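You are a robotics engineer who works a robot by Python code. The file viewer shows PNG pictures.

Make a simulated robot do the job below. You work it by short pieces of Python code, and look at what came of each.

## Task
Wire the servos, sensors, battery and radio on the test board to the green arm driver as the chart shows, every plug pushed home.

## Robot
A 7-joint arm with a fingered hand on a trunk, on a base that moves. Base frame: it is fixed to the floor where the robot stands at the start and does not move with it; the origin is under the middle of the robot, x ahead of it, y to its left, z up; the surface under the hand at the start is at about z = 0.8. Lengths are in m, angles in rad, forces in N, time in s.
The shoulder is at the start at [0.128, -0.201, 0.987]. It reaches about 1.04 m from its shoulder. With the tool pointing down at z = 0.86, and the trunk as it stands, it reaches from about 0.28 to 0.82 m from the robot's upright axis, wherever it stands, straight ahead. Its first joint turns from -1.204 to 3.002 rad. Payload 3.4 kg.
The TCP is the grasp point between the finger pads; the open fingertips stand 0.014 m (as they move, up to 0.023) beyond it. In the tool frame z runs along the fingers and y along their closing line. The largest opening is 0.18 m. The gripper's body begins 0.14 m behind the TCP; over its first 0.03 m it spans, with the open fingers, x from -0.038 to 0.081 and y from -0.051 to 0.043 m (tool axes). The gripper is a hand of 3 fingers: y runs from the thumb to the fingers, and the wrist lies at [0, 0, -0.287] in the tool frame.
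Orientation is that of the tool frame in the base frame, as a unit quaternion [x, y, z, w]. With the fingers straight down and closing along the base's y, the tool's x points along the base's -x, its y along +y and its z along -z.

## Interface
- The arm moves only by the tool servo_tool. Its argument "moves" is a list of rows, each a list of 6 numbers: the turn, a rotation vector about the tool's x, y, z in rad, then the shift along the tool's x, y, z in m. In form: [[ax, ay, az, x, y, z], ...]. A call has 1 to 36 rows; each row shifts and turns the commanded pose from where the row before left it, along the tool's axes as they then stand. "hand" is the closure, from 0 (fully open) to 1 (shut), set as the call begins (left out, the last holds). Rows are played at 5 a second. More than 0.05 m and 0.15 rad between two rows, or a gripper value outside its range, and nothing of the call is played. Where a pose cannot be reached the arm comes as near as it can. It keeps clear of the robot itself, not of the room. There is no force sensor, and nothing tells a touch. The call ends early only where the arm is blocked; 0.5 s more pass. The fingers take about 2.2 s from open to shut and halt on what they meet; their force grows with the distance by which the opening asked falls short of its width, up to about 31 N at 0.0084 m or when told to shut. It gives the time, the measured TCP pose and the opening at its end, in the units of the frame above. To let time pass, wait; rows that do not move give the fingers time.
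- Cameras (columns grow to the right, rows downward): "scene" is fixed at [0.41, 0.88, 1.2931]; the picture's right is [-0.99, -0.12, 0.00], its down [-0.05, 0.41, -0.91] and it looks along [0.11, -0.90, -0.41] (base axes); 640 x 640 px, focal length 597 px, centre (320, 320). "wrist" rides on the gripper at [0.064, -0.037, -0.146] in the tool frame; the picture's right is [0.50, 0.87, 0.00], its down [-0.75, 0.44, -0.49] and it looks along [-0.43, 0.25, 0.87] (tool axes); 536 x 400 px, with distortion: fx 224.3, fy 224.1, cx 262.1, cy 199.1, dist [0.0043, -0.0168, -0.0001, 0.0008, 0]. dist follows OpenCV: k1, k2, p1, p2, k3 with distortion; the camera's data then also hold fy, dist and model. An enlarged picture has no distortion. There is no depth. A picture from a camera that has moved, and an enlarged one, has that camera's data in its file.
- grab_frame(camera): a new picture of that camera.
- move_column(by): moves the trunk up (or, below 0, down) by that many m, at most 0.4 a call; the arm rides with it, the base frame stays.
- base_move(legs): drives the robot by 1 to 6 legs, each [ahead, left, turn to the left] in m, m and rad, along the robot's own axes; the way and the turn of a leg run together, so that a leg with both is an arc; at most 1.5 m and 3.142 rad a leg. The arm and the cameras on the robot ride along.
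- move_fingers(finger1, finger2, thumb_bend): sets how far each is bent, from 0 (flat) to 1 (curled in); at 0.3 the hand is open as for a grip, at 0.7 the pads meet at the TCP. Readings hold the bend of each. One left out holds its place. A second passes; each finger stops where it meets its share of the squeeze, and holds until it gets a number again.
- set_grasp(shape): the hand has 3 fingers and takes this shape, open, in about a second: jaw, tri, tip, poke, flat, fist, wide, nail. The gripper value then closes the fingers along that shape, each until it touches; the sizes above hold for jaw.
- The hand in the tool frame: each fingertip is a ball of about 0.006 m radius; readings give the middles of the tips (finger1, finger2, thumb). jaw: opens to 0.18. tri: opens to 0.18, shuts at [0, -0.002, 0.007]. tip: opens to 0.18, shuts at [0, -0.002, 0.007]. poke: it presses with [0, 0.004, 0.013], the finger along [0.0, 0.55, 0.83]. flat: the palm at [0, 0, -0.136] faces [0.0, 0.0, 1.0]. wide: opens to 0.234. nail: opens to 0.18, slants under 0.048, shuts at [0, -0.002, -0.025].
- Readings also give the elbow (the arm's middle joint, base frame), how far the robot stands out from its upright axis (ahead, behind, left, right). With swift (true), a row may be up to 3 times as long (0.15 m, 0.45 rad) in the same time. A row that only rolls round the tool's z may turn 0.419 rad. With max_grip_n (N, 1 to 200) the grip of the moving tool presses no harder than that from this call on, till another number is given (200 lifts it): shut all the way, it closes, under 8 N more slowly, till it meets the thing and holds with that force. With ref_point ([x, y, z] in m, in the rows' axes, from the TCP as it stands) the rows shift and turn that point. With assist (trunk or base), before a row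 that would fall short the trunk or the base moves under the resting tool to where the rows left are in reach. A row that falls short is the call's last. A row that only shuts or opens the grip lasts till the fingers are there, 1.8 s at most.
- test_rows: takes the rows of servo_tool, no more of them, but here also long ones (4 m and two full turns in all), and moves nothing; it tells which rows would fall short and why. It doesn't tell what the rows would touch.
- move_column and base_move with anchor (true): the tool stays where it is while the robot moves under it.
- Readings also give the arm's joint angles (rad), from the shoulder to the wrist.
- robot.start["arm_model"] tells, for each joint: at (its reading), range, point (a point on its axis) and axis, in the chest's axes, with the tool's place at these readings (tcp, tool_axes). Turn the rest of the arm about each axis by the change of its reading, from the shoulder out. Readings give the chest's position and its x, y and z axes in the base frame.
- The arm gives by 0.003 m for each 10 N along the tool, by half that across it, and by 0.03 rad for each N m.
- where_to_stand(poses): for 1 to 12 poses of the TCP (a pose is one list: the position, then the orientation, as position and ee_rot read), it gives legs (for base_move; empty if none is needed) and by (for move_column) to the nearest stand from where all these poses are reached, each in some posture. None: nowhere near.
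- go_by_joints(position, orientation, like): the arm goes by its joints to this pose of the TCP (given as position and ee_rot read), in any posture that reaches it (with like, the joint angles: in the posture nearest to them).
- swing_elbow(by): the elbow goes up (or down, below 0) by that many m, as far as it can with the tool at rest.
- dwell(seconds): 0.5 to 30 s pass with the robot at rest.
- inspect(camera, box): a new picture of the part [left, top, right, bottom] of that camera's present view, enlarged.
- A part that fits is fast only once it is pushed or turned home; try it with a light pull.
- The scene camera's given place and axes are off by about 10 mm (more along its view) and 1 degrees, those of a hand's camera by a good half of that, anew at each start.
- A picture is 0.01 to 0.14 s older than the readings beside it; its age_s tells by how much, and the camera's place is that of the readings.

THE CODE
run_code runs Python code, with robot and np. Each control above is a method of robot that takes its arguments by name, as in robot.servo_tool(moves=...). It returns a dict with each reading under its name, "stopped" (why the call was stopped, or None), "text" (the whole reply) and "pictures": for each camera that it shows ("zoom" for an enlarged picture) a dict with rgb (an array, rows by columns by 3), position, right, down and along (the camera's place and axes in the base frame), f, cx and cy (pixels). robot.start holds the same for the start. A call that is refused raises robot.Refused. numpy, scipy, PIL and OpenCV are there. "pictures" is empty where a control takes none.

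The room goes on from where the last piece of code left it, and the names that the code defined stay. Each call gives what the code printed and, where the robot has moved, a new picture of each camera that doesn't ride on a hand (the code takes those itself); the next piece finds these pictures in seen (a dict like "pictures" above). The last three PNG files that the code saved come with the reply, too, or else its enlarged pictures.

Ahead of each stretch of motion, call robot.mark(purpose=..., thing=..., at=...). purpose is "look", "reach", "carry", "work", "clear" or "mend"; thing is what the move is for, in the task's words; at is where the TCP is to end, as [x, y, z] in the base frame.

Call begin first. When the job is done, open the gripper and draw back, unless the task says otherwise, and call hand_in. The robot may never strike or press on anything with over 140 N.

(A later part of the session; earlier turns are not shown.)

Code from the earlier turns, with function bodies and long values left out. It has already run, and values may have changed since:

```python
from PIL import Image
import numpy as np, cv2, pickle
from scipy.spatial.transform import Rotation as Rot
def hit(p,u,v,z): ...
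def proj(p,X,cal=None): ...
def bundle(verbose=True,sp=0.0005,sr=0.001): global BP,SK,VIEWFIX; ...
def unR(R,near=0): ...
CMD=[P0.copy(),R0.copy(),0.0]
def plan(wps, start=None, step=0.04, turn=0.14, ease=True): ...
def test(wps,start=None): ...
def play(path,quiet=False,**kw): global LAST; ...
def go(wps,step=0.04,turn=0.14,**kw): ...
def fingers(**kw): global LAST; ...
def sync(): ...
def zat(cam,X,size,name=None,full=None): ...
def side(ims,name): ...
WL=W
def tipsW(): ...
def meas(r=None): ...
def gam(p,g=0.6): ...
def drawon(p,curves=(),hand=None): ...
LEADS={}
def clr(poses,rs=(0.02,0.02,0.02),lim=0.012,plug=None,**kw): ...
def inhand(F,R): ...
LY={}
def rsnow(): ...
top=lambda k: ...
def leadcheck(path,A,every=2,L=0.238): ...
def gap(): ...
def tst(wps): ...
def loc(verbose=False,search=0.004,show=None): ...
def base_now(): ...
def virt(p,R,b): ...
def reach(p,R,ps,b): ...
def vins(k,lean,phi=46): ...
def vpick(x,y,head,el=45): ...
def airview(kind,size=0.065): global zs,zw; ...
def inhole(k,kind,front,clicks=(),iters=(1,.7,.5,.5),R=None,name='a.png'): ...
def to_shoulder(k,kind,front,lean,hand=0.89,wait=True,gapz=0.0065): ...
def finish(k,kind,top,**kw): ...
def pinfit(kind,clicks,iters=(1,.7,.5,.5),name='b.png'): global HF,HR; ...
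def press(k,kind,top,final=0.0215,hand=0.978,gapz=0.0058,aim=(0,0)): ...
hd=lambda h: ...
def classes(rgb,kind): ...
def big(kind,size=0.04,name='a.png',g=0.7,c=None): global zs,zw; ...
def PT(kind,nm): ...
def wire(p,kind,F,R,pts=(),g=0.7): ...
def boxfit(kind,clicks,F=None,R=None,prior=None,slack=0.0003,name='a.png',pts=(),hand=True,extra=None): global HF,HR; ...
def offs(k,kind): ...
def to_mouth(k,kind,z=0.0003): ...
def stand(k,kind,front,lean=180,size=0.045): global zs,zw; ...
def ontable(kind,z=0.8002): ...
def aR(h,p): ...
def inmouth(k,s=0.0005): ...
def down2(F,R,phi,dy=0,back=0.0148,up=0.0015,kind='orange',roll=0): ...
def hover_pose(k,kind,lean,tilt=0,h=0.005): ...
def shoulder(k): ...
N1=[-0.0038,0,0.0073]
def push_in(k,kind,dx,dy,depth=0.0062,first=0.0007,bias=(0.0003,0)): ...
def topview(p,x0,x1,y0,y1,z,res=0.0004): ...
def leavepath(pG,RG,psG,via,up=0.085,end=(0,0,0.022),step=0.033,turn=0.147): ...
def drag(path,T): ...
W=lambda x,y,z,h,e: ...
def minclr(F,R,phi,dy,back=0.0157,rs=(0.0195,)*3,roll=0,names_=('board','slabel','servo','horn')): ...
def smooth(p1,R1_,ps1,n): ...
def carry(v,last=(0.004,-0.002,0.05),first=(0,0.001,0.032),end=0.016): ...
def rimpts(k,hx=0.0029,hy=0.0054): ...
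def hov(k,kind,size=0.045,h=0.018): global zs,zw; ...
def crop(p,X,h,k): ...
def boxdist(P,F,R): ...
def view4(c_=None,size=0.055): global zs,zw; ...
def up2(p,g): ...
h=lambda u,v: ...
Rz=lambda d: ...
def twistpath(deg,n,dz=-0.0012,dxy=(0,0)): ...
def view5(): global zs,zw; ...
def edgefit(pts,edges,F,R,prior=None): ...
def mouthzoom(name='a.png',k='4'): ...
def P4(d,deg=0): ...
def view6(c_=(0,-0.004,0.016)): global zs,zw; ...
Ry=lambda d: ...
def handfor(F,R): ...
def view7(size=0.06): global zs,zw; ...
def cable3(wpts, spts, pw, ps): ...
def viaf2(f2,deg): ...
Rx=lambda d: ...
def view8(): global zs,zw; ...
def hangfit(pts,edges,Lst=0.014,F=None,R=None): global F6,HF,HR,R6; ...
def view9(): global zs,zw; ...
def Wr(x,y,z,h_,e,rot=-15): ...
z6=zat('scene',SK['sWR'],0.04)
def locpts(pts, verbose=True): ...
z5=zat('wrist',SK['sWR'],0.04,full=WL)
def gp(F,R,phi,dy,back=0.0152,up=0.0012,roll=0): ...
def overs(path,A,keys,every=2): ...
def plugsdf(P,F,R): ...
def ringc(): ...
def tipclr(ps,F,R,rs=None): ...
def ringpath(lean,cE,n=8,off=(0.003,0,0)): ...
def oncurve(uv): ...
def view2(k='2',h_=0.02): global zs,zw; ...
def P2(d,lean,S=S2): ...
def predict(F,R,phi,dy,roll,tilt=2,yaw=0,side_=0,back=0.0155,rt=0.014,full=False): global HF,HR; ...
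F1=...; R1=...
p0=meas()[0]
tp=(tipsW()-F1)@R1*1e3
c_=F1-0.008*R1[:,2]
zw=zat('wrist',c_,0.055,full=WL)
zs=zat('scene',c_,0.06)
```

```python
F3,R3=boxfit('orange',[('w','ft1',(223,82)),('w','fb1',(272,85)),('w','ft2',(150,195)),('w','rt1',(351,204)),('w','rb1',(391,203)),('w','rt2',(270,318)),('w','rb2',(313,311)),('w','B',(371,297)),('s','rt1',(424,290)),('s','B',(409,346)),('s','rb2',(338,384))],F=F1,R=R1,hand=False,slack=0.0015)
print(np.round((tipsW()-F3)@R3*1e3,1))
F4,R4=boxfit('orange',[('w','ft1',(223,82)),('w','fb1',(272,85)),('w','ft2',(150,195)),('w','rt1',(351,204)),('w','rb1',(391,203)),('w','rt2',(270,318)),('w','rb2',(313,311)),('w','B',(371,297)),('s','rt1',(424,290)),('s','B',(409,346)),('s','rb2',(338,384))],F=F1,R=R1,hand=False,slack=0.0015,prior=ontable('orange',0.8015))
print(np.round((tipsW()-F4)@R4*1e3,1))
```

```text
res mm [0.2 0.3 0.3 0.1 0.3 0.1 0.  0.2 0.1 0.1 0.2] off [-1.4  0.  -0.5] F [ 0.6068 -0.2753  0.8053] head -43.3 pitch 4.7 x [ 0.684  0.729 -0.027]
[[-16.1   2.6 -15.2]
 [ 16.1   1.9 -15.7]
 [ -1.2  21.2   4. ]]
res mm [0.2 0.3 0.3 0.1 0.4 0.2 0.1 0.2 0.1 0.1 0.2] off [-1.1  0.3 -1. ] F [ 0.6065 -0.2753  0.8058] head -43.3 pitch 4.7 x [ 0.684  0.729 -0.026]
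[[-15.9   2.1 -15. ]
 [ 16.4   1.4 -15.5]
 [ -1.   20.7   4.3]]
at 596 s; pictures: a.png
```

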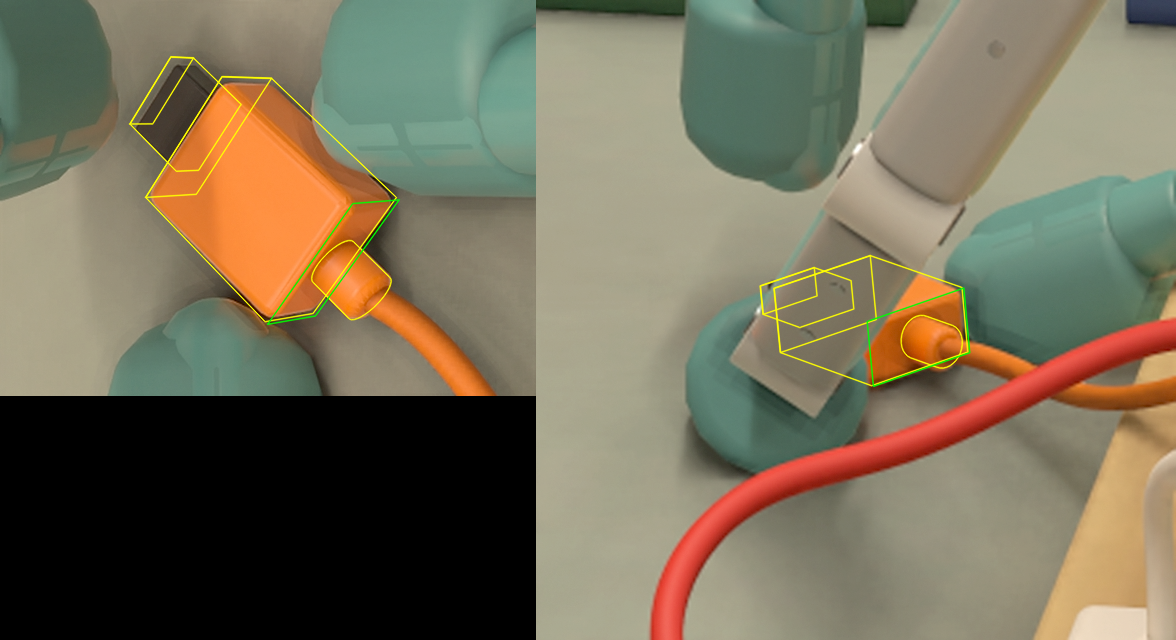

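```python
fingers(finger1=.69,finger2=.686,thumb_bend=.665); loc(); print(gap())
HF,HR=inhand(F4+0.002*R4[:,2],R4); big('orange',name='b.png',size=0.042)
```

```text
t 597.3 stop None p [ 0.5974 -0.2662  0.8203] err mm [4.3 0.3 2.9] (read [4.1 0.1 3. ] ) mrad [-1.2 -5.8  3. ] q [ 2.55  0.53 -2.15  1.73 -1.64  1.63  2.16]
   bend [0.66, 0.66, 0.66] tips [[12.1, 9.2, 9.4], [-11.0, 10.9, 6.7], [-0.3, -15.5, 7.6]]
no landmarks
  n 0 true err mm [4.3 0.3 2.9] front above [ 146.  -210.9  -28.1]
0.023319305306976876
phi 48.0 skew 1.5 pinch side/up/back [ 0.2  0.7 18.1] x axis [-1.   -0.    0.04]
at 597 s; pictures: scene, b.png
```

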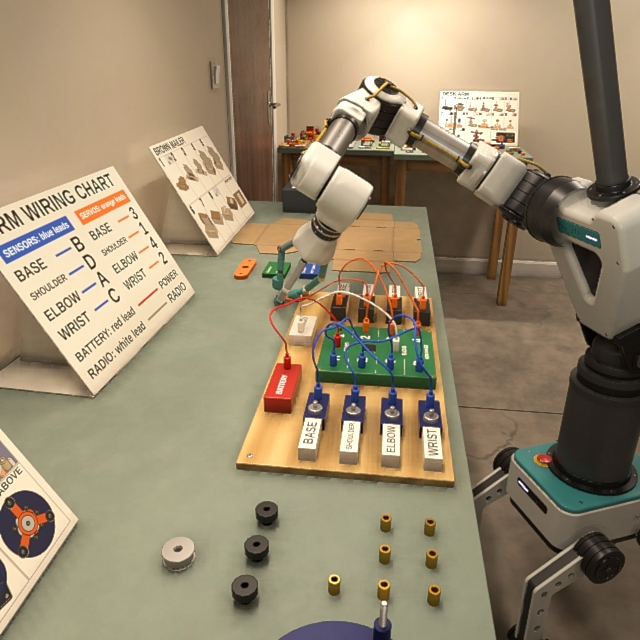

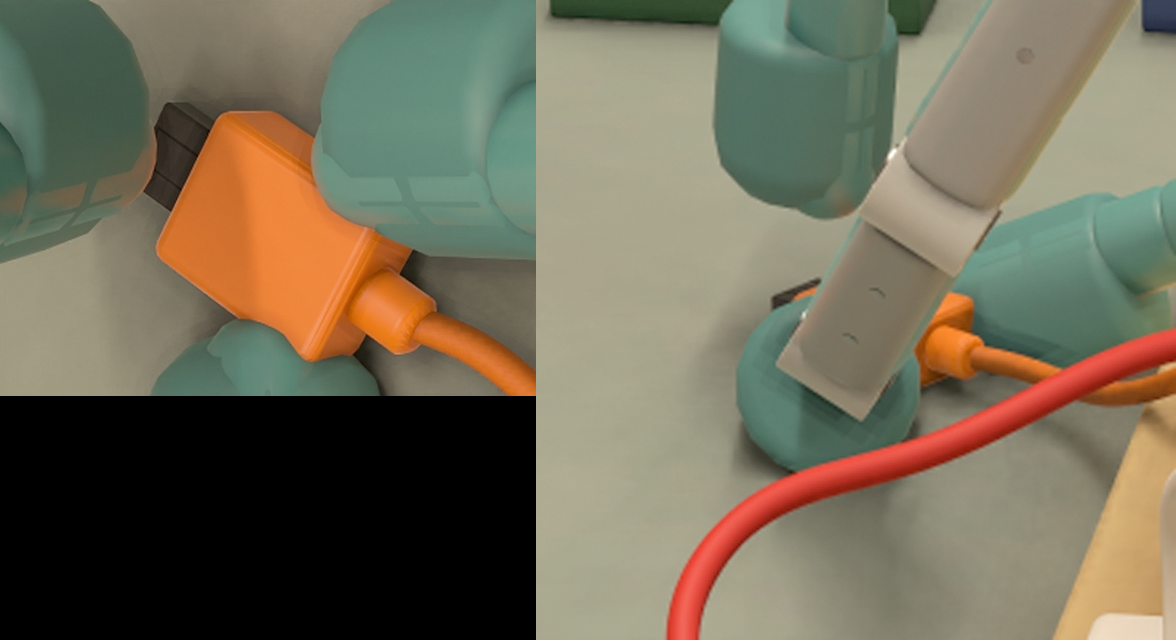

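```python
F6,R6=boxfit('orange',[('w','ft1',(224,110)),('w','fb1',(276,112)),('w','ft2',(155,253)),('w','rt1',(372,230)),('w','rt2',(308,362)),('w','rb2',(356,355)),('w','B',(421,329)),('w',N1,(170,103)),('s','rt1',(436,297)),('s','B',(436,359)),('s',[0.0042,0.0019,0.0073],(235,297))],slack=0.0012)
print(np.round((tipsW()-F6)@R6*1e3,1))
def ipose(tilt,yaw,side_,h=0.005):
    p,Q=hover_pose('1','orange',0,tilt,h=h); tip=SK['1']+[0,0,h]; Z=Rot.from_rotvec([np.radians(side_),0,0]).as_matrix()@Rot.from_rotvec([0,0,np.radians(yaw)]).as_matrix(); return tip+Z@(p-tip),Z@Q
LY.pop('o2f',None); LEADS.pop('o2',None)
for a in [(2,0,0),(5,0,0),(5,-4,0),(5,-4,4),(8,-5,4)]:
    p,Q=ipose(*a); print(a,clr([(p-[0,0,0.008],Q)],rs=rsnow(),lim=0.02))
```

```text
res mm [0.3 0.6 0.3 0.9 0.7 0.1 0.4 0.3 0.5 0.4 0.3] off [-2.  -0.1 -0.4] F [ 0.6084 -0.2734  0.8057] head -36.3 pitch 2.0 x [ 0.589  0.805 -0.067]
phi 50.6 skew -5.5 pinch side/up/back [ 0.4  1.7 15.6] x axis [-0.99  0.12 -0.  ]
roll 0.3
[[-12.6   0.1 -16. ]
 [ 10.6   2.8 -16.8]
 [ -3.2  17.9   3.1]]
(2, 0, 0) {'board': (18.1, 'f2.1', 0), 'driver': (-4.0, 'f2.0', 0), 'radiobox': (-4.3, 'f2.1', 0), 'plug radio': (5.9, 'f2.1', 0), 'lead red': (15.0, 'f1.2', 0), 'lead white': (15.2, 'f1.1', 0)}
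(5, 0, 0) {'board': (19.4, 'f2.0', 0), 'driver': (-3.0, 'f2.0', 0), 'radiobox': (-1.3, 'f2.1', 0), 'plug radio': (6.0, 'f2.1', 0), 'lead red': (12.2, 'f1.2', 0), 'lead white': (14.2, 'f1.1', 0)}
(5, -4, 0) {'board': (19.4, 'f2.0', 0), 'driver': (-3.0, 'f2.0', 0), 'radiobox': (-1.3, 'f2.1', 0), 'plug radio': (10.4, 'f2.1', 0), 'lead red': (16.9, 'f1.2', 0), 'lead white': (11.9, 'f1.1', 0)}
(5, -4, 4) {'board': (19.0, 'f2.0', 0), 'driver': (-3.4, 'f2.0', 0), 'radiobox': (-2.1, 'f2.1', 0), 'plug radio': (11.3, 'f2.1', 0), 'lead white': (6.2, 'f1.1', 0)}
(8, -5, 4) {'board': (19.9, 'f2.0', 0), 'driver': (-2.5, 'f2.0', 0), 'radiobox': (0.7, 'f2.1', 0), 'plug radio': (12.8, 'f2.1', 0), 'lead white': (4.8, 'f1.1', 0)}
at 597 s; pictures: a.png
```

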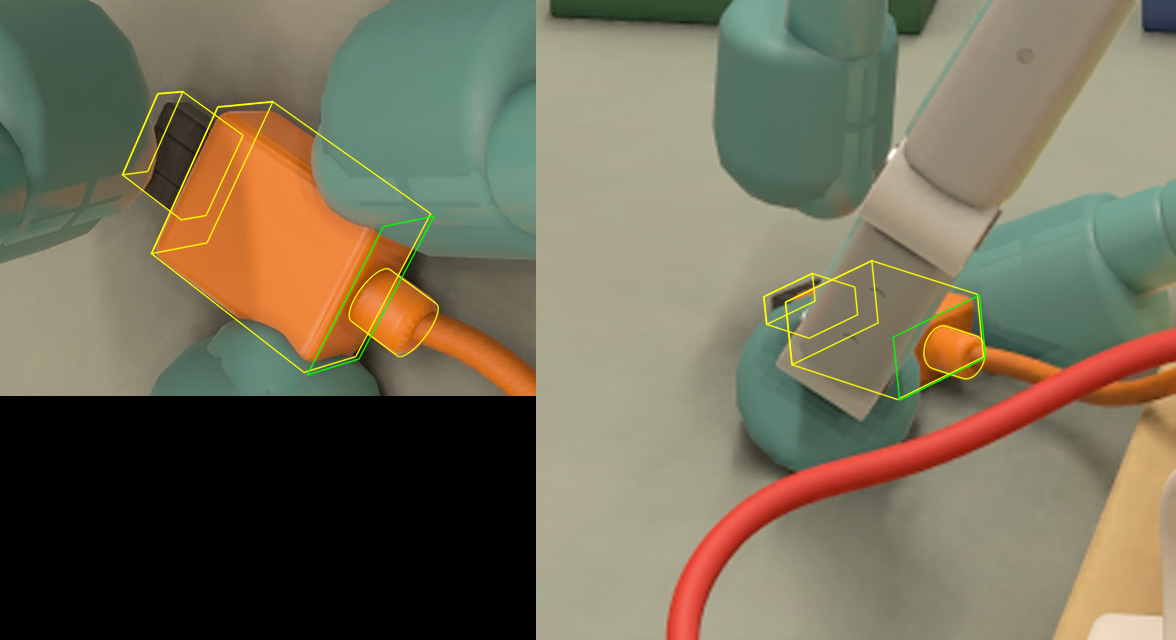

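```python
fingers(thumb_bend=.683); print(gap()); loc()
for a in [(3,0,0),(6,-2,0),(8,-3,0)]:
    p,Q=ipose(*a); print(a,clr([(p-[0,0,0.008],Q)],rs=rsnow(),lim=0.02))
pI,RI=ipose(6,-2,0); psI=np.degrees(unR(RI,np.radians(90))[1]); print(pI,psI)
sync(); c=CMD[0].copy(); Rc=CMD[1].copy(); pc=np.degrees(CMD[2]); print(pc)
wps=carry([((0.585,-0.25,0.905),-37,54),((0.56,-0.20,0.975),-20,62),((0.525,-0.135,1.02),5,78),((0.49,-0.085,1.0),5,108)],last=(0.004,-0.003,0.06),first=(-0.001,0.001,0.034),end=0.016)
path=plan(wps,step=0.026,turn=0.12); print(len(path),test(wps+[(pI-[0,0,0.01],RI,psI)])); print(clr(path[1:],rs=rsnow(),plug='orange',lim=0.02)); print(leadcheck(path,top('sSH'),every=2))
print(overs(path,top('sSH'),['o1','o4']))
for j in range(len(path)-7,len(path)): print(j,path[j][0].round(3),clr([path[j]],rs=rsnow(),plug='orange',lim=0.01))
```

```text
t 598.7 stop None p [ 0.5971 -0.266   0.8197] err mm [3.9 0.4 2.3] (read [ 2.4 -0.3  0.9] ) mrad [-0.7 -4.6  2.9] q [ 2.55  0.53 -2.15  1.73 -1.64  1.63  2.16]
   bend [0.66, 0.67, 0.68] tips [[12.5, 7.7, 9.1], [-9.0, 13.1, 5.0], [0.8, -11.2, 6.9]]
0.022543735271689118
no landmarks
  n 0 true err mm [3.9 0.4 2.3] front above [ 143.1 -206.8  -29.5]
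(3, 0, 0) {'driver': (-0.5, 'f2.0', 0), 'radiobox': (-0.1, 'f2.1', 0), 'plug radio': (5.4, 'f2.1', 0), 'lead red': (13.8, 'f1.2', 0), 'lead white': (13.9, 'f2.1', 0)}
(6, -2, 0) {'driver': (0.3, 'f2.0', 0), 'radiobox': (2.6, 'f2.1', 0), 'plug radio': (7.8, 'f2.1', 0), 'lead red': (13.4, 'f1.2', 0), 'lead white': (13.0, 'f1.1', 0)}
(8, -3, 0) {'driver': (0.8, 'f2.0', 0), 'radiobox': (4.5, 'f2.1', 0), 'plug radio': (9.0, 'f2.1', 0), 'lead red': (13.1, 'f1.2', 0), 'lead white': (11.9, 'f1.1', 0)}
[ 0.4759 -0.0683  0.8617] 79.8536720249221
48.11810552381421
23 (6, 'every row is in reach')
{'lead white': (-4.2, 'f1.1', 20), 'plug radio': (14.6, 'f2.1', 21), 'lead red': (18.1, 'f1.1', 21)}
['0.197/r45/21f0.0', '0.183/r55/21f0.0', '0.168/r53/21f0.0', '0.161/r53/22f0.0', '0.161/r54/23f0.0', '0.168/r58/24f0.0', '0.169/r58/24f0.0', '0.165/r54/23f0.0', '0.161/r49/22f0.0', '0.140/r48/21f0.0', '0.116/r45/22f0.0', '0.105/r44/23f0.0']
['z0.832', 'z0.881', 'z0.925', 'z0.964', 'z0.993', 'z1.012 o1:116', 'z1.019 o1:91', 'z1.011 o1:82', 'z0.998 o1:79', 'z0.964 o1:64', 'z0.915 o1:43', 'z0.878 o1:26']
16 [ 0.489 -0.084  0.998] {}
17 [ 0.486 -0.079  0.984] {}
18 [ 0.484 -0.076  0.964] {}
19 [ 0.482 -0.073  0.94 ] {}
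20 [ 0.479 -0.071  0.915] {'lead white': (3.1, 'f1.0', 0)}
21 [ 0.477 -0.069  0.89 ] {'lead white': (-4.2, 'f1.1', 0)}
22 [ 0.476 -0.068  0.878] {'lead white': (3.3, 'f1.1', 0)}
at 599 s; pictures: scene
```

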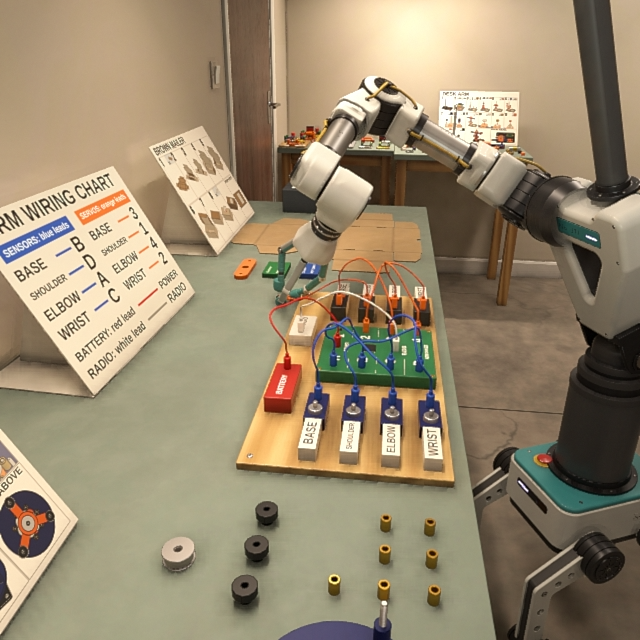

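```python
big('orange',name='b.png',size=0.042)
```

```text
at 599 s; pictures: b.png
```

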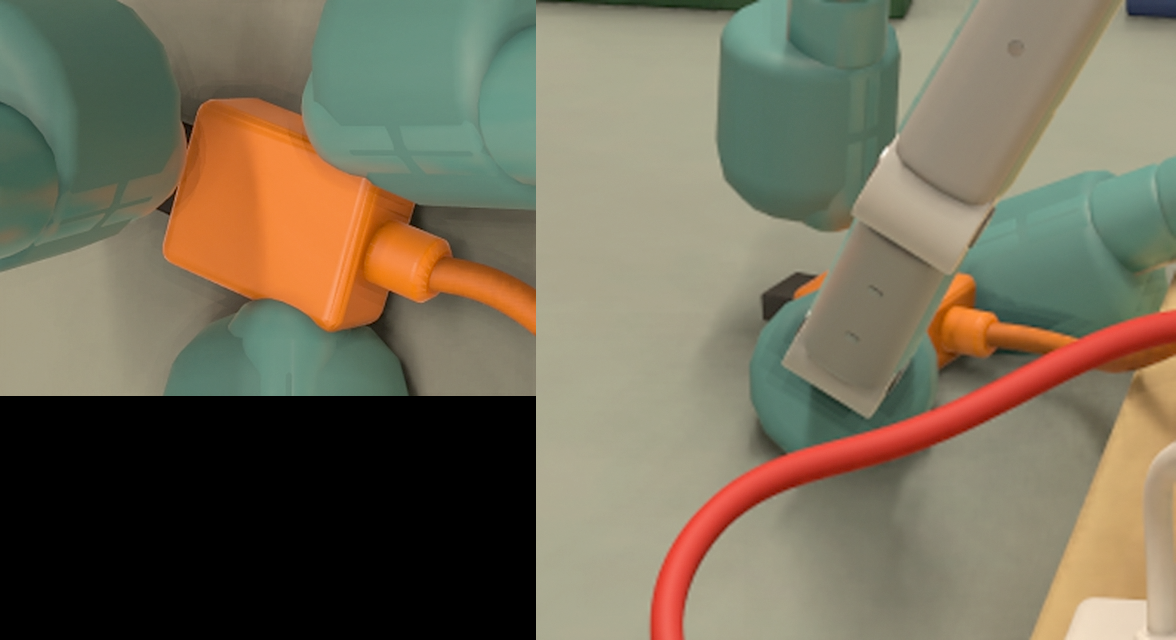

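```python
F6,R6=boxfit('orange',[('w','ft1',(201,100)),('w','fb1',(250,98)),('w','ft2',(162,257)),('w','rt1',(364,177)),('w','rt2',(330,333)),('w','rb2',(381,320)),('w','B',(437,272)),('s','rt1',(437,278)),('s','B',(453,334)),('s',[0.0042,0.0019,0.0073],(226,294)),('s',[-0.0042,0.0019,0.0073],(262,272))],slack=0.0012)
print(np.round((tipsW()-F6)@R6*1e3,1),np.round(tipsW()[:,2],4))
for a in [(3,0,0),(6,-2,0),(8,0,0),(8,3,0)]:
    p,Q=ipose(*a); print(a,np.degrees(unR(Q,1.5)[1]),clr([(p-[0,0,0.008],Q)],rs=rsnow(),lim=0.02))
```

```text
res mm [0.2 0.3 0.1 1.1 0.3 0.2 0.5 0.9 0.1 0.4 0.4] off [-2.2 -0.3 -0.4] F [ 0.607  -0.2711  0.8055] head -24.1 pitch 2.8 x [ 0.404  0.912 -0.069]
phi 49.8 skew -17.7 pinch side/up/back [-0.3  1.9 14.7] x axis [-0.95  0.29 -0.13]
roll 9.4
[[-11.2   0.7 -15.7]
 [ 11.3   2.4 -15.6]
 [ -5.2  15.2   0.3]] [0.8078 0.8078 0.821 ]
(3, 0, 0) 75.13121725443004 {'driver': (-1.9, 'f2.0', 0), 'radiobox': (-1.0, 'f2.1', 0), 'plug POWER': (18.5, 'f1.1', 0), 'plug radio': (6.3, 'f2.1', 0), 'lead red': (14.0, 'f1.2', 0), 'lead white': (15.2, 'f2.1', 0)}
(6, -2, 0) 72.93425897836036 {'driver': (-1.1, 'f2.0', 0), 'radiobox': (1.7, 'f2.1', 0), 'plug POWER': (19.1, 'f1.1', 0), 'plug radio': (8.7, 'f2.1', 0), 'lead red': (11.7, 'f1.2', 0), 'lead white': (15.7, 'f2.1', 0)}
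(8, 0, 0) 74.80536303562559 {'driver': (-0.6, 'f2.0', 0), 'radiobox': (3.6, 'f2.1', 0), 'plug POWER': (17.6, 'f1.1', 0), 'plug radio': (6.4, 'f2.1', 0), 'lead red': (6.7, 'f1.2', 0), 'lead white': (12.8, 'f2.1', 0)}
(8, 3, 0) 77.80536303562559 {'driver': (-0.6, 'f2.0', 0), 'radiobox': (3.6, 'f2.1', 0), 'plug POWER': (16.0, 'f1.1', 0), 'plug radio': (2.9, 'f2.1', 0), 'lead red': (3.7, 'f1.2', 0), 'lead white': (9.3, 'f2.1', 0)}
at 599 s; pictures: a.png
```

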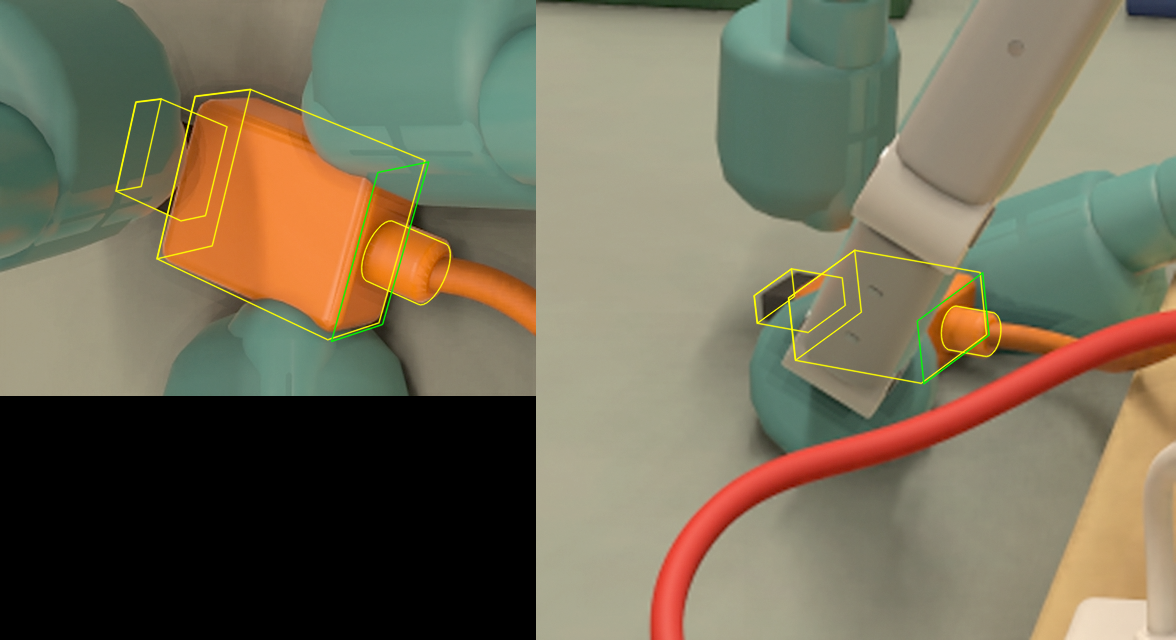

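```python
pI,RI=ipose(7,0,0); robot.mark(purpose='carry',thing='SHOULDER servo lead to socket 1',at=pI.tolist())
sync(); c=CMD[0].copy(); play([(c+[0,0,0.005],CMD[1],CMD[2]),(c+[-0.0005,0.0005,0.014],CMD[1],CMD[2]),(c+[-0.001,0.001,0.022],CMD[1],CMD[2])]); loc(); print(gap()); big('orange',name='b.png',size=0.042)
```

```text
t 600.0 stop None p [ 0.5932 -0.2654  0.8407] err mm [-2.9 -0.4 -1. ] (read [-1.1 -1.  -0.7] ) mrad [0.2 1.5 1.6] q [ 2.6   0.53 -2.15  1.72 -1.6   1.65  2.13]
   bend [0.68, 0.65, 0.68] tips [[8.9, 5.5, 7.5], [-14.7, 8.9, 10.2], [0.8, -11.2, 6.9]]
no landmarks
  n 0 true err mm [-2.9 -0.4 -1. ] front above [ 138.1 -204.2   -8.2]
0.02399604134018776
at 600 s; pictures: scene, b.png
```

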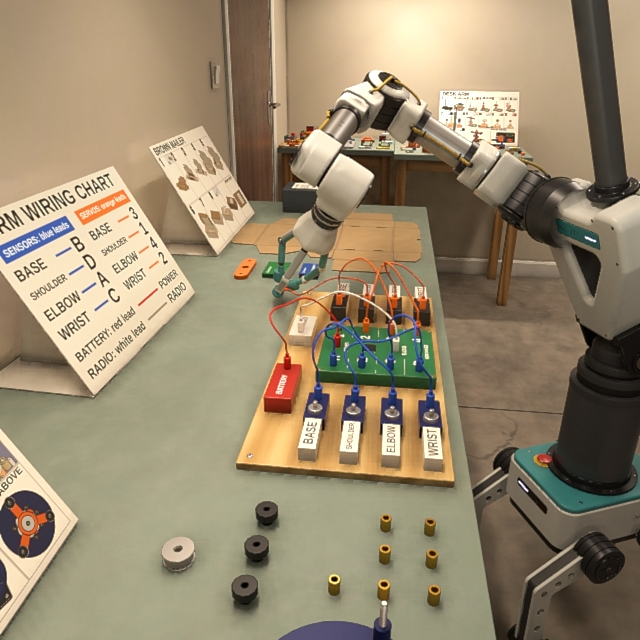

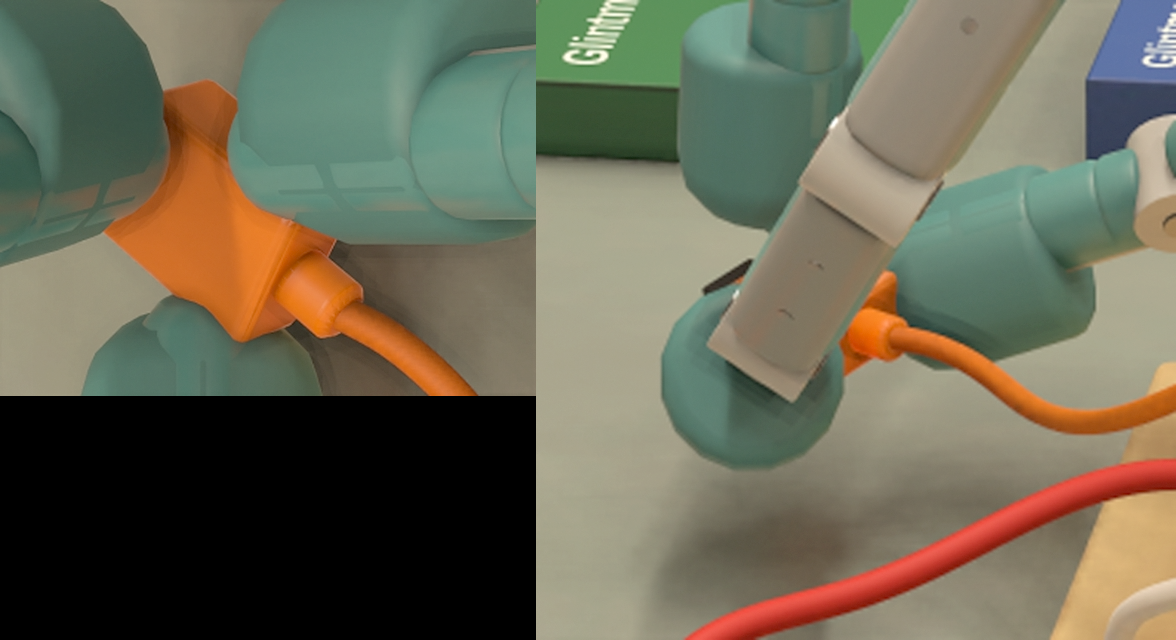

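```python
F6,R6=boxfit('orange',[('w','fb1',(211,79)),('w','ft2',(103,230)),('w','rt1',(288,218)),('w','rt2',(240,342)),('w','B',(346,315)),('s','rt1',(357,272)),('s','B',(361,338)),('s',[0.0042,0.0019,0.0073],(166,290)),('s',[-0.0042,0.0019,0.0073],(214,258))],slack=0.0012)
print(np.round((tipsW()-F6)@R6*1e3,1))
for a in [(3,0,0),(6,0,0),(8,0,0),(6,3,0)]:
    p,Q=ipose(*a); print(a,np.degrees(unR(Q,1.5)[1]),clr([(p-[0,0,0.008],Q)],rs=rsnow(),lim=0.02))
pI,RI=ipose(5,0,0); psI=np.degrees(unR(RI,np.radians(90))[1]); print(pI,psI)
sync(); c=CMD[0].copy(); Rc=CMD[1].copy(); pc=np.degrees(CMD[2]); print(pc)
wps=carry([((0.56,-0.20,0.975),-22,62),((0.525,-0.135,1.02),0,78),((0.49,-0.085,1.0),-3,108)],last=(0.004,-0.003,0.06),first=(-0.008,0.014,0.06),end=0.016)
path=plan(wps,step=0.026,turn=0.12); print(len(path),test(wps+[(pI-[0,0,0.01],RI,psI)])); print(clr(path[1:],rs=rsnow(),plug='orange',lim=0.02)); print(leadcheck(path,top('sSH'),every=2))
print(overs(path,top('sSH'),['o1','o4']))
```

```text
res mm [0.3 0.5 0.7 0.6 0.4 0.7 0.1 0.2 0.4] off [ 0.3 -0.3  0.8] F [ 0.607  -0.2731  0.8259] head -39.3 pitch 4.0 x [ 0.592  0.754 -0.283]
phi 48.8 skew -2.4 pinch side/up/back [-0.   1.9 16.3] x axis [-0.96  0.22  0.19]
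roll -14.6
[[-12.5   0.8 -16.2]
 [ 11.3   3.5 -16. ]
 [ -8.5  14.   -3.7]]
(3, 0, 0) 71.15936163237333 {'driver': (3.3, 'f2.0', 0), 'radiobox': (4.8, 'f2.1', 0), 'lead white': (0.4, 'f1.1', 0)}
(6, 0, 0) 71.52332024887531 {'driver': (3.9, 'f2.0', 0), 'radiobox': (7.4, 'f2.1', 0), 'lead white': (-0.3, 'f1.1', 0), 'lead o1': (17.2, 'f0.2', 0)}
(8, 0, 0) 71.76196981137431 {'driver': (4.3, 'f2.0', 0), 'radiobox': (9.1, 'f2.1', 0), 'lead white': (-0.9, 'f1.1', 0), 'lead o1': (14.5, 'f0.2', 0)}
(6, 3, 0) 74.52332024887532 {'driver': (3.9, 'f2.0', 0), 'radiobox': (7.3, 'f2.1', 0), 'plug radio': (19.2, 'f2.1', 0), 'lead white': (1.4, 'f1.1', 0)}
[ 0.4735 -0.0733  0.8651] 71.40282471268753
48.22814327060556
22 (6, 'every row is in reach')
{'lead white': (-7.3, 'f1.1', 20), 'lead o1': (18.3, 'f0.1', 20)}
['0.185/r57/21f1.0', '0.173/r57/21f1.0', '0.165/r55/21f1.0', '0.164/r56/22f1.0', '0.170/r60/23f1.0', '0.171/r59/23f0.0', '0.168/r53/22f0.0', '0.163/r48/21f0.0', '0.142/r48/20f0.0', '0.116/r45/21f0.0', '0.105/r44/22f0.0']
['z0.877', 'z0.922', 'z0.959', 'z0.989 o1:120', 'z1.012 o1:97', 'z1.019 o1:85', 'z1.012 o1:80', 'z0.999 o1:77', 'z0.966 o1:64', 'z0.918 o1:43', 'z0.881 o1:26']
at 600 s; pictures: scene, a.png
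```

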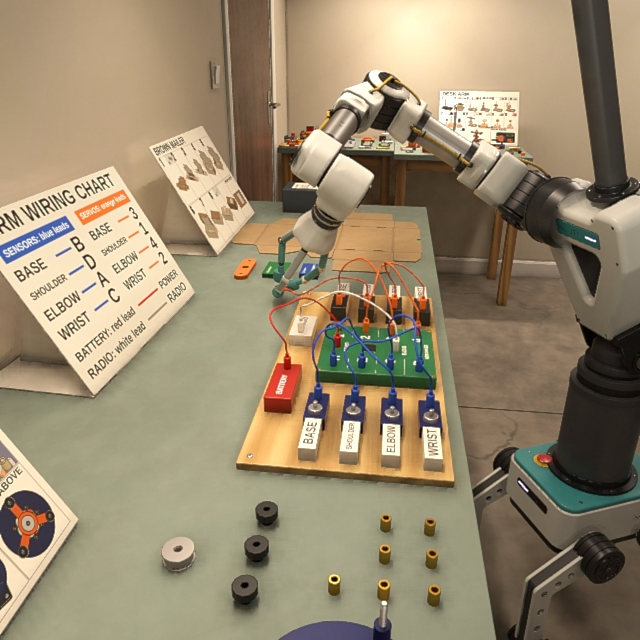

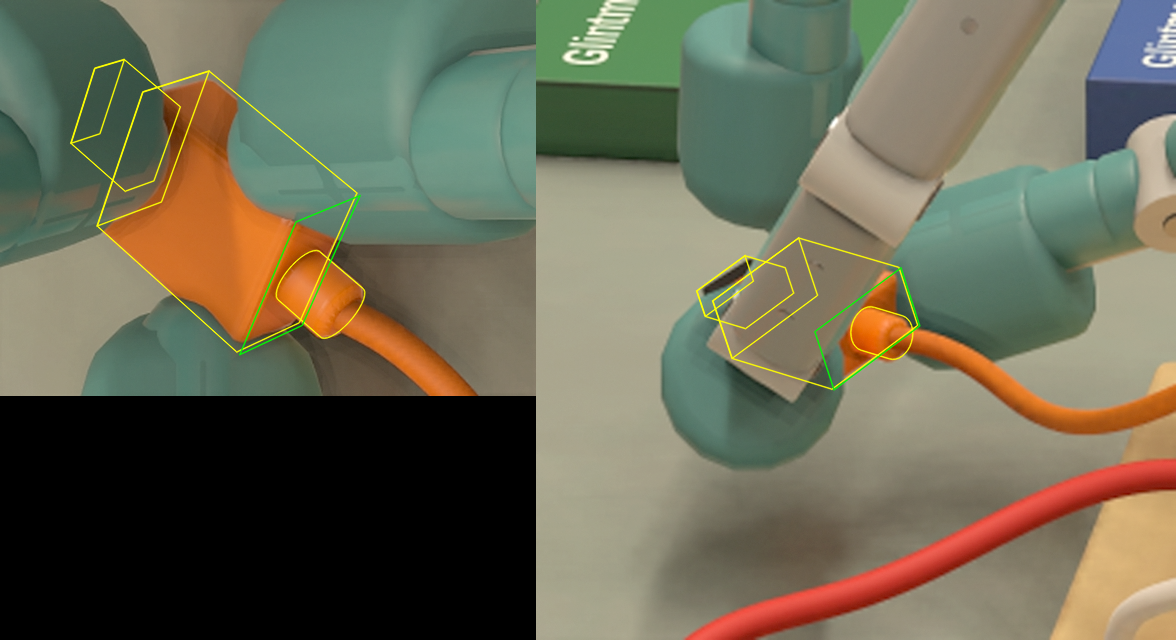

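```python
pI,RI=ipose(3,0,0); psI=np.degrees(unR(RI,np.radians(90))[1])
wps=carry([((0.56,-0.20,0.975),-22,62),((0.525,-0.135,1.02),-5,78),((0.49,-0.088,1.0),-10,108)],last=(0.004,-0.003,0.06),first=(-0.008,0.014,0.06),end=0.014)
path=plan(wps,step=0.026,turn=0.12)
play(path); airview('orange'); big('orange',name='b.png')
Image.fromarray(zat('scene',np.array([0.45,-0.09,0.89]),0.2)['rgb']).save('c.png')
```

```text
t 604.6 stop None p [ 0.4776 -0.0716  0.8781] err mm [ 3.2  1.7 -0.7] (read [3.  0.5 1. ] ) mrad [ 1.7  5.  -4.2] q [ 2.09  0.44 -1.76  0.97 -0.62  1.81  1.33]
   bend [0.69, 0.65, 0.68] tips [[8.9, 5.5, 7.5], [-14.8, 8.8, 9.7], [0.8, -11.2, 6.9]]
no landmarks
  n 0 true err mm [ 3.2  1.7 -0.7] front above [ 2.7  1.7 26.3]
gap 24.0
at 605 s; pictures: scene, a.png, b.png, c.png
```

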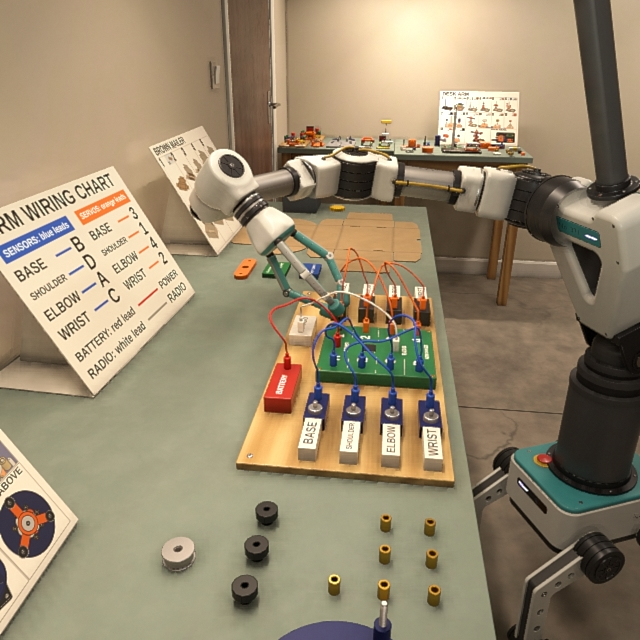

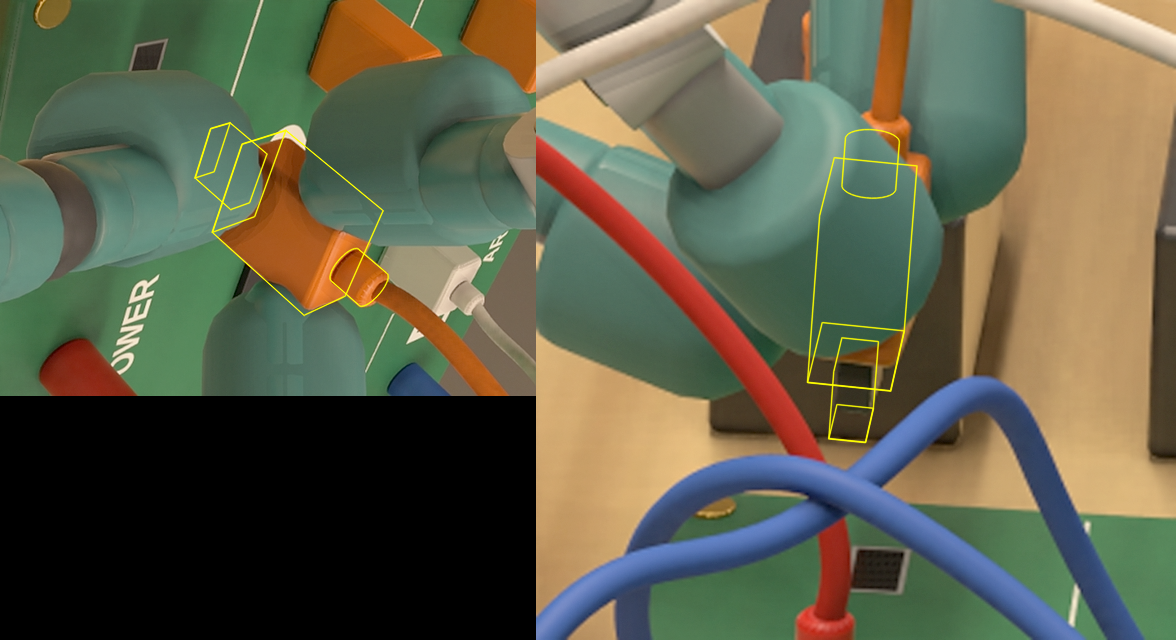

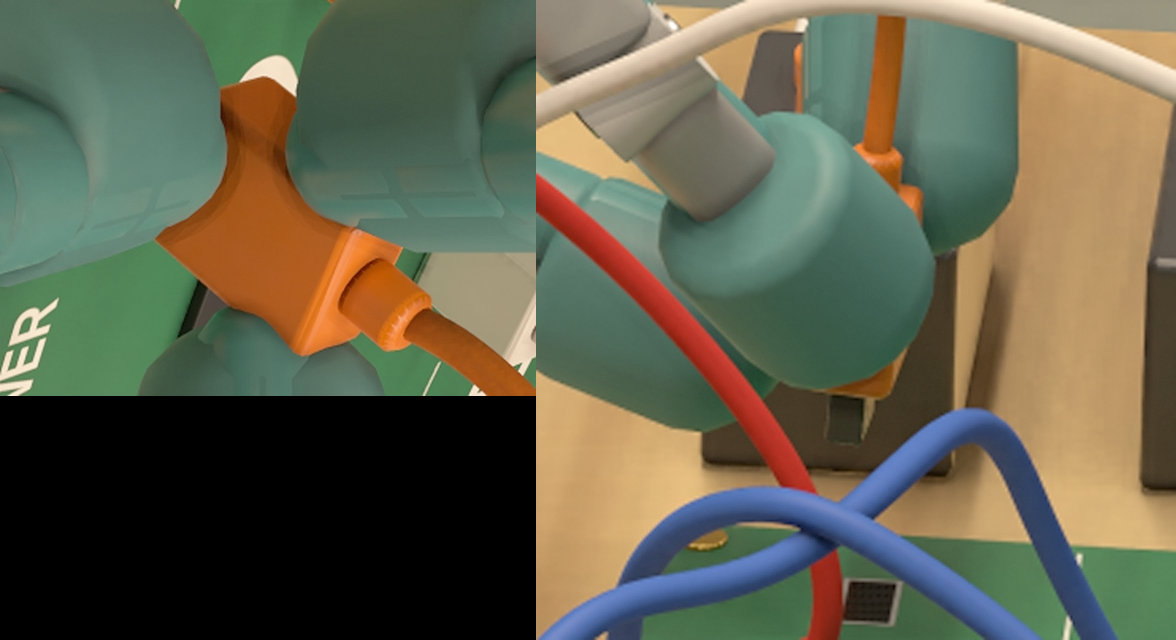

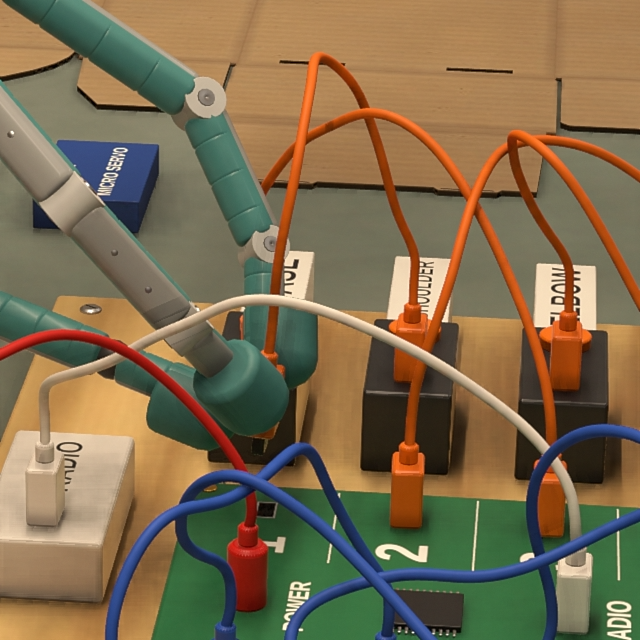

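```python
def lmview(k='1'):
    global z5,z6
    c_=SK[k]+[0.0,-0.004,0]; z5=zat('wrist',c_,0.06,full=WL); z6=zat('scene',c_,0.06); side([drawon(z5,[rimpts(k,0.0032,0.0057)]),drawon(z6,[rimpts(k,0.0032,0.0057)])],'a.png')
lmview()
```

```text
at 605 s; pictures: a.png
```

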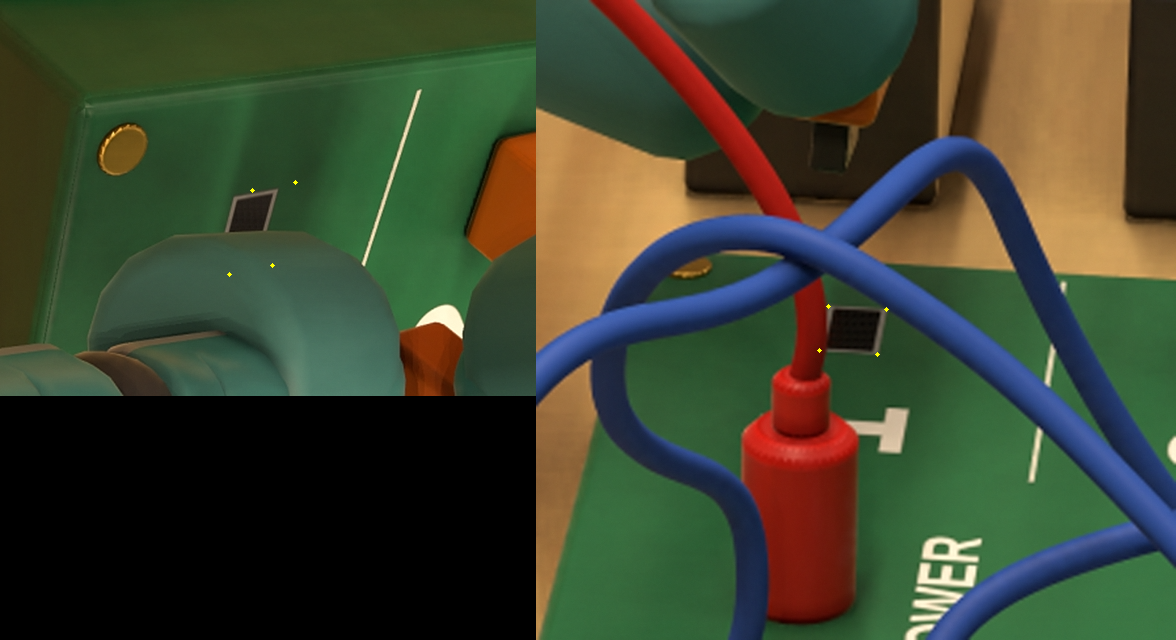

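```python
LE=hit(z6,527,282,SK['1'][2]); GD=hit(z6,153,266,SK['1'][2]+0.0006); print(LE,GD)
Q=rimpts('1',0.0032,0.0057); print(proj(z5,Q))
locpts([(z5,Q[2],(233,197)),(z5,Q[3],(278,188)),(z5,LE,(419,90)),(z5,GD,(123,149))])
F6,R6=boxfit('orange',[('w','fb1',(265,76)),('w','ft2',(153,238)),('w','rt1',(352,228)),('w','rt2',(300,356)),('w','B',(413,323)),('s','fb2',(352,397)),('s','rb1',(385,186)),('s','B',(343,152)),('s',[0.0042,0.0019,0.0073],(289,441)),('s',[0.0042,-0.0019,0.0073],(323,444)),('s',[-0.0042,-0.0019,0.0073],(334,410))],slack=0.0005,name='b.png')
offs('1','orange'); print(np.round((tipsW()-F6)@R6*1e3,1))
```

```text
[ 0.4417 -0.0815  0.8344] [ 0.4831 -0.0797  0.835 ]
[[272.4241 265.3321]
 [229.881  274.7505]
 [252.1178 190.1601]
 [295.7639 182.1941]]
fix [ 1.7  0.2  1.4  3.7  2.7 -2.1] [-0.11 -0.57 -0.19 -0.44  0.04  0.05  0.31  0.96] true err [ 0.7  1.6 -0.2]
res mm [0.5 0.5 0.9 0.9 0.2 0.2 0.8 0.1 0.2 0.4 0.5] off [ 0.1 -0.2  0.4] F [ 0.466  -0.0659  0.8624] head 5.6 pitch 85.2 x [0.037 0.999 0.011]
phi 50.5 skew -3.4 pinch side/up/back [-0.9  0.4 15.1] x axis [-0.96  0.22  0.17]
roll -13.1
tip [ 2.7  0.6 20.2] top leans [-4.6 -0.5] yaw -0.8
[[-11.3  -0.7 -15.4]
 [ 12.6   2.1 -15.2]
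 [ -7.2  11.9  -2.5]]
at 605 s; pictures: b.png
```

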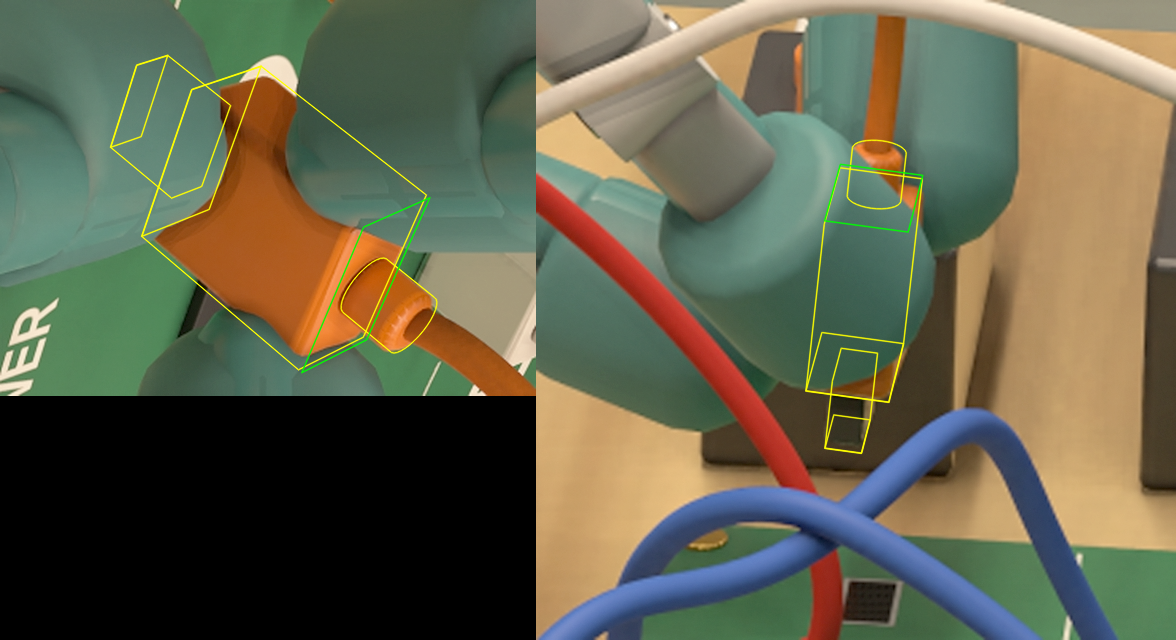

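```python
locpts([(z5,Q[2],(233,197)),(z5,Q[3],(278,188)),(z5,LE,(419,90))]); GD=hit(z5,123,149,SK['1'][2]+0.0006); print(GD,Rot.from_rotvec([0,0,-BP[2]]).apply(GD-np.r_[BP[:2],0]))
F6,R6=boxfit('orange',[('w','fb1',(265,76)),('w','ft2',(150,238)),('w','rt1',(355,226)),('w','rt2',(300,359)),('w','B',(413,323)),('s','fb2',(352,397)),('s','rb1',(385,186)),('s','B',(343,152)),('s',[0.0042,0.0019,0.0073],(289,441)),('s',[0.0042,-0.0019,0.0073],(323,444)),('s',[-0.0042,-0.0019,0.0073],(334,410))],slack=0.0005,name='b.png')
offs('1','orange')
sync(); pI,RI=ipose(4,0,0); print(pI,clr([(pI-[0,0,0.008],RI)],rs=rsnow(),lim=0.02))
go([(pI,RI)],step=0.008); loc(); hov('1','orange'); side([drawon(zat('wrist',SK['1']+[0,-0.004,0],0.06,full=WL),[rimpts('1',0.0032,0.0057),[LE,GD]])],'c.png'); print(gap())
```

```text
fix [ 1.5 -0.6  0.4 -0.1  2.4  2.5] [ 0.05 -0.21 -0.06 -0.12  0.05  0.3 ] true err [ 1.4  1.  -0.1]
[ 0.484  -0.0815  0.835 ] [ 0.0864 -0.0784  0.835 ]
res mm [0.5 0.4 0.6 0.6 0.1 0.3 0.7 0.1 0.2 0.3 0.6] off [-0.1 -0.2  0.4] F [ 0.4662 -0.0661  0.8623] head 5.2 pitch 85.3 x [0.049 0.999 0.011]
phi 50.7 skew -3.4 pinch side/up/back [-0.6  1.1 15.4] x axis [-0.96  0.21  0.17]
roll -12.6
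tip [ 2.8  0.4 20.1] top leans [-4.6 -0.4] yaw -1.4
[ 0.4734 -0.0722  0.8636] {'driver': (2.1, 'f2.0', 0), 'radiobox': (3.1, 'f2.1', 0), 'lead white': (3.2, 'f1.1', 0)}
t 605.7 stop None p [ 0.4743 -0.0726  0.8637] err mm [ 1.  -0.3  0.1] (read [ 1.4 -0.3 -0.4] ) mrad [ 2.9 -4.7 -2.4] q [ 2.07  0.43 -1.77  0.96 -0.63  1.82  1.31]
   bend [0.69, 0.65, 0.68] tips [[8.9, 5.5, 7.5], [-14.8, 8.8, 9.7], [0.8, -11.2, 6.9]]
no landmarks
  n 0 true err mm [ 1.  -0.3  0.1] front above [ 0.5 -0.3 13. ]
tip [ 1.1 -0.2  5. ] top leans [-4.3 -0.2] yaw -0.1
0.02402956512298964
at 606 s; pictures: scene, a.png, b.png, c.png
```

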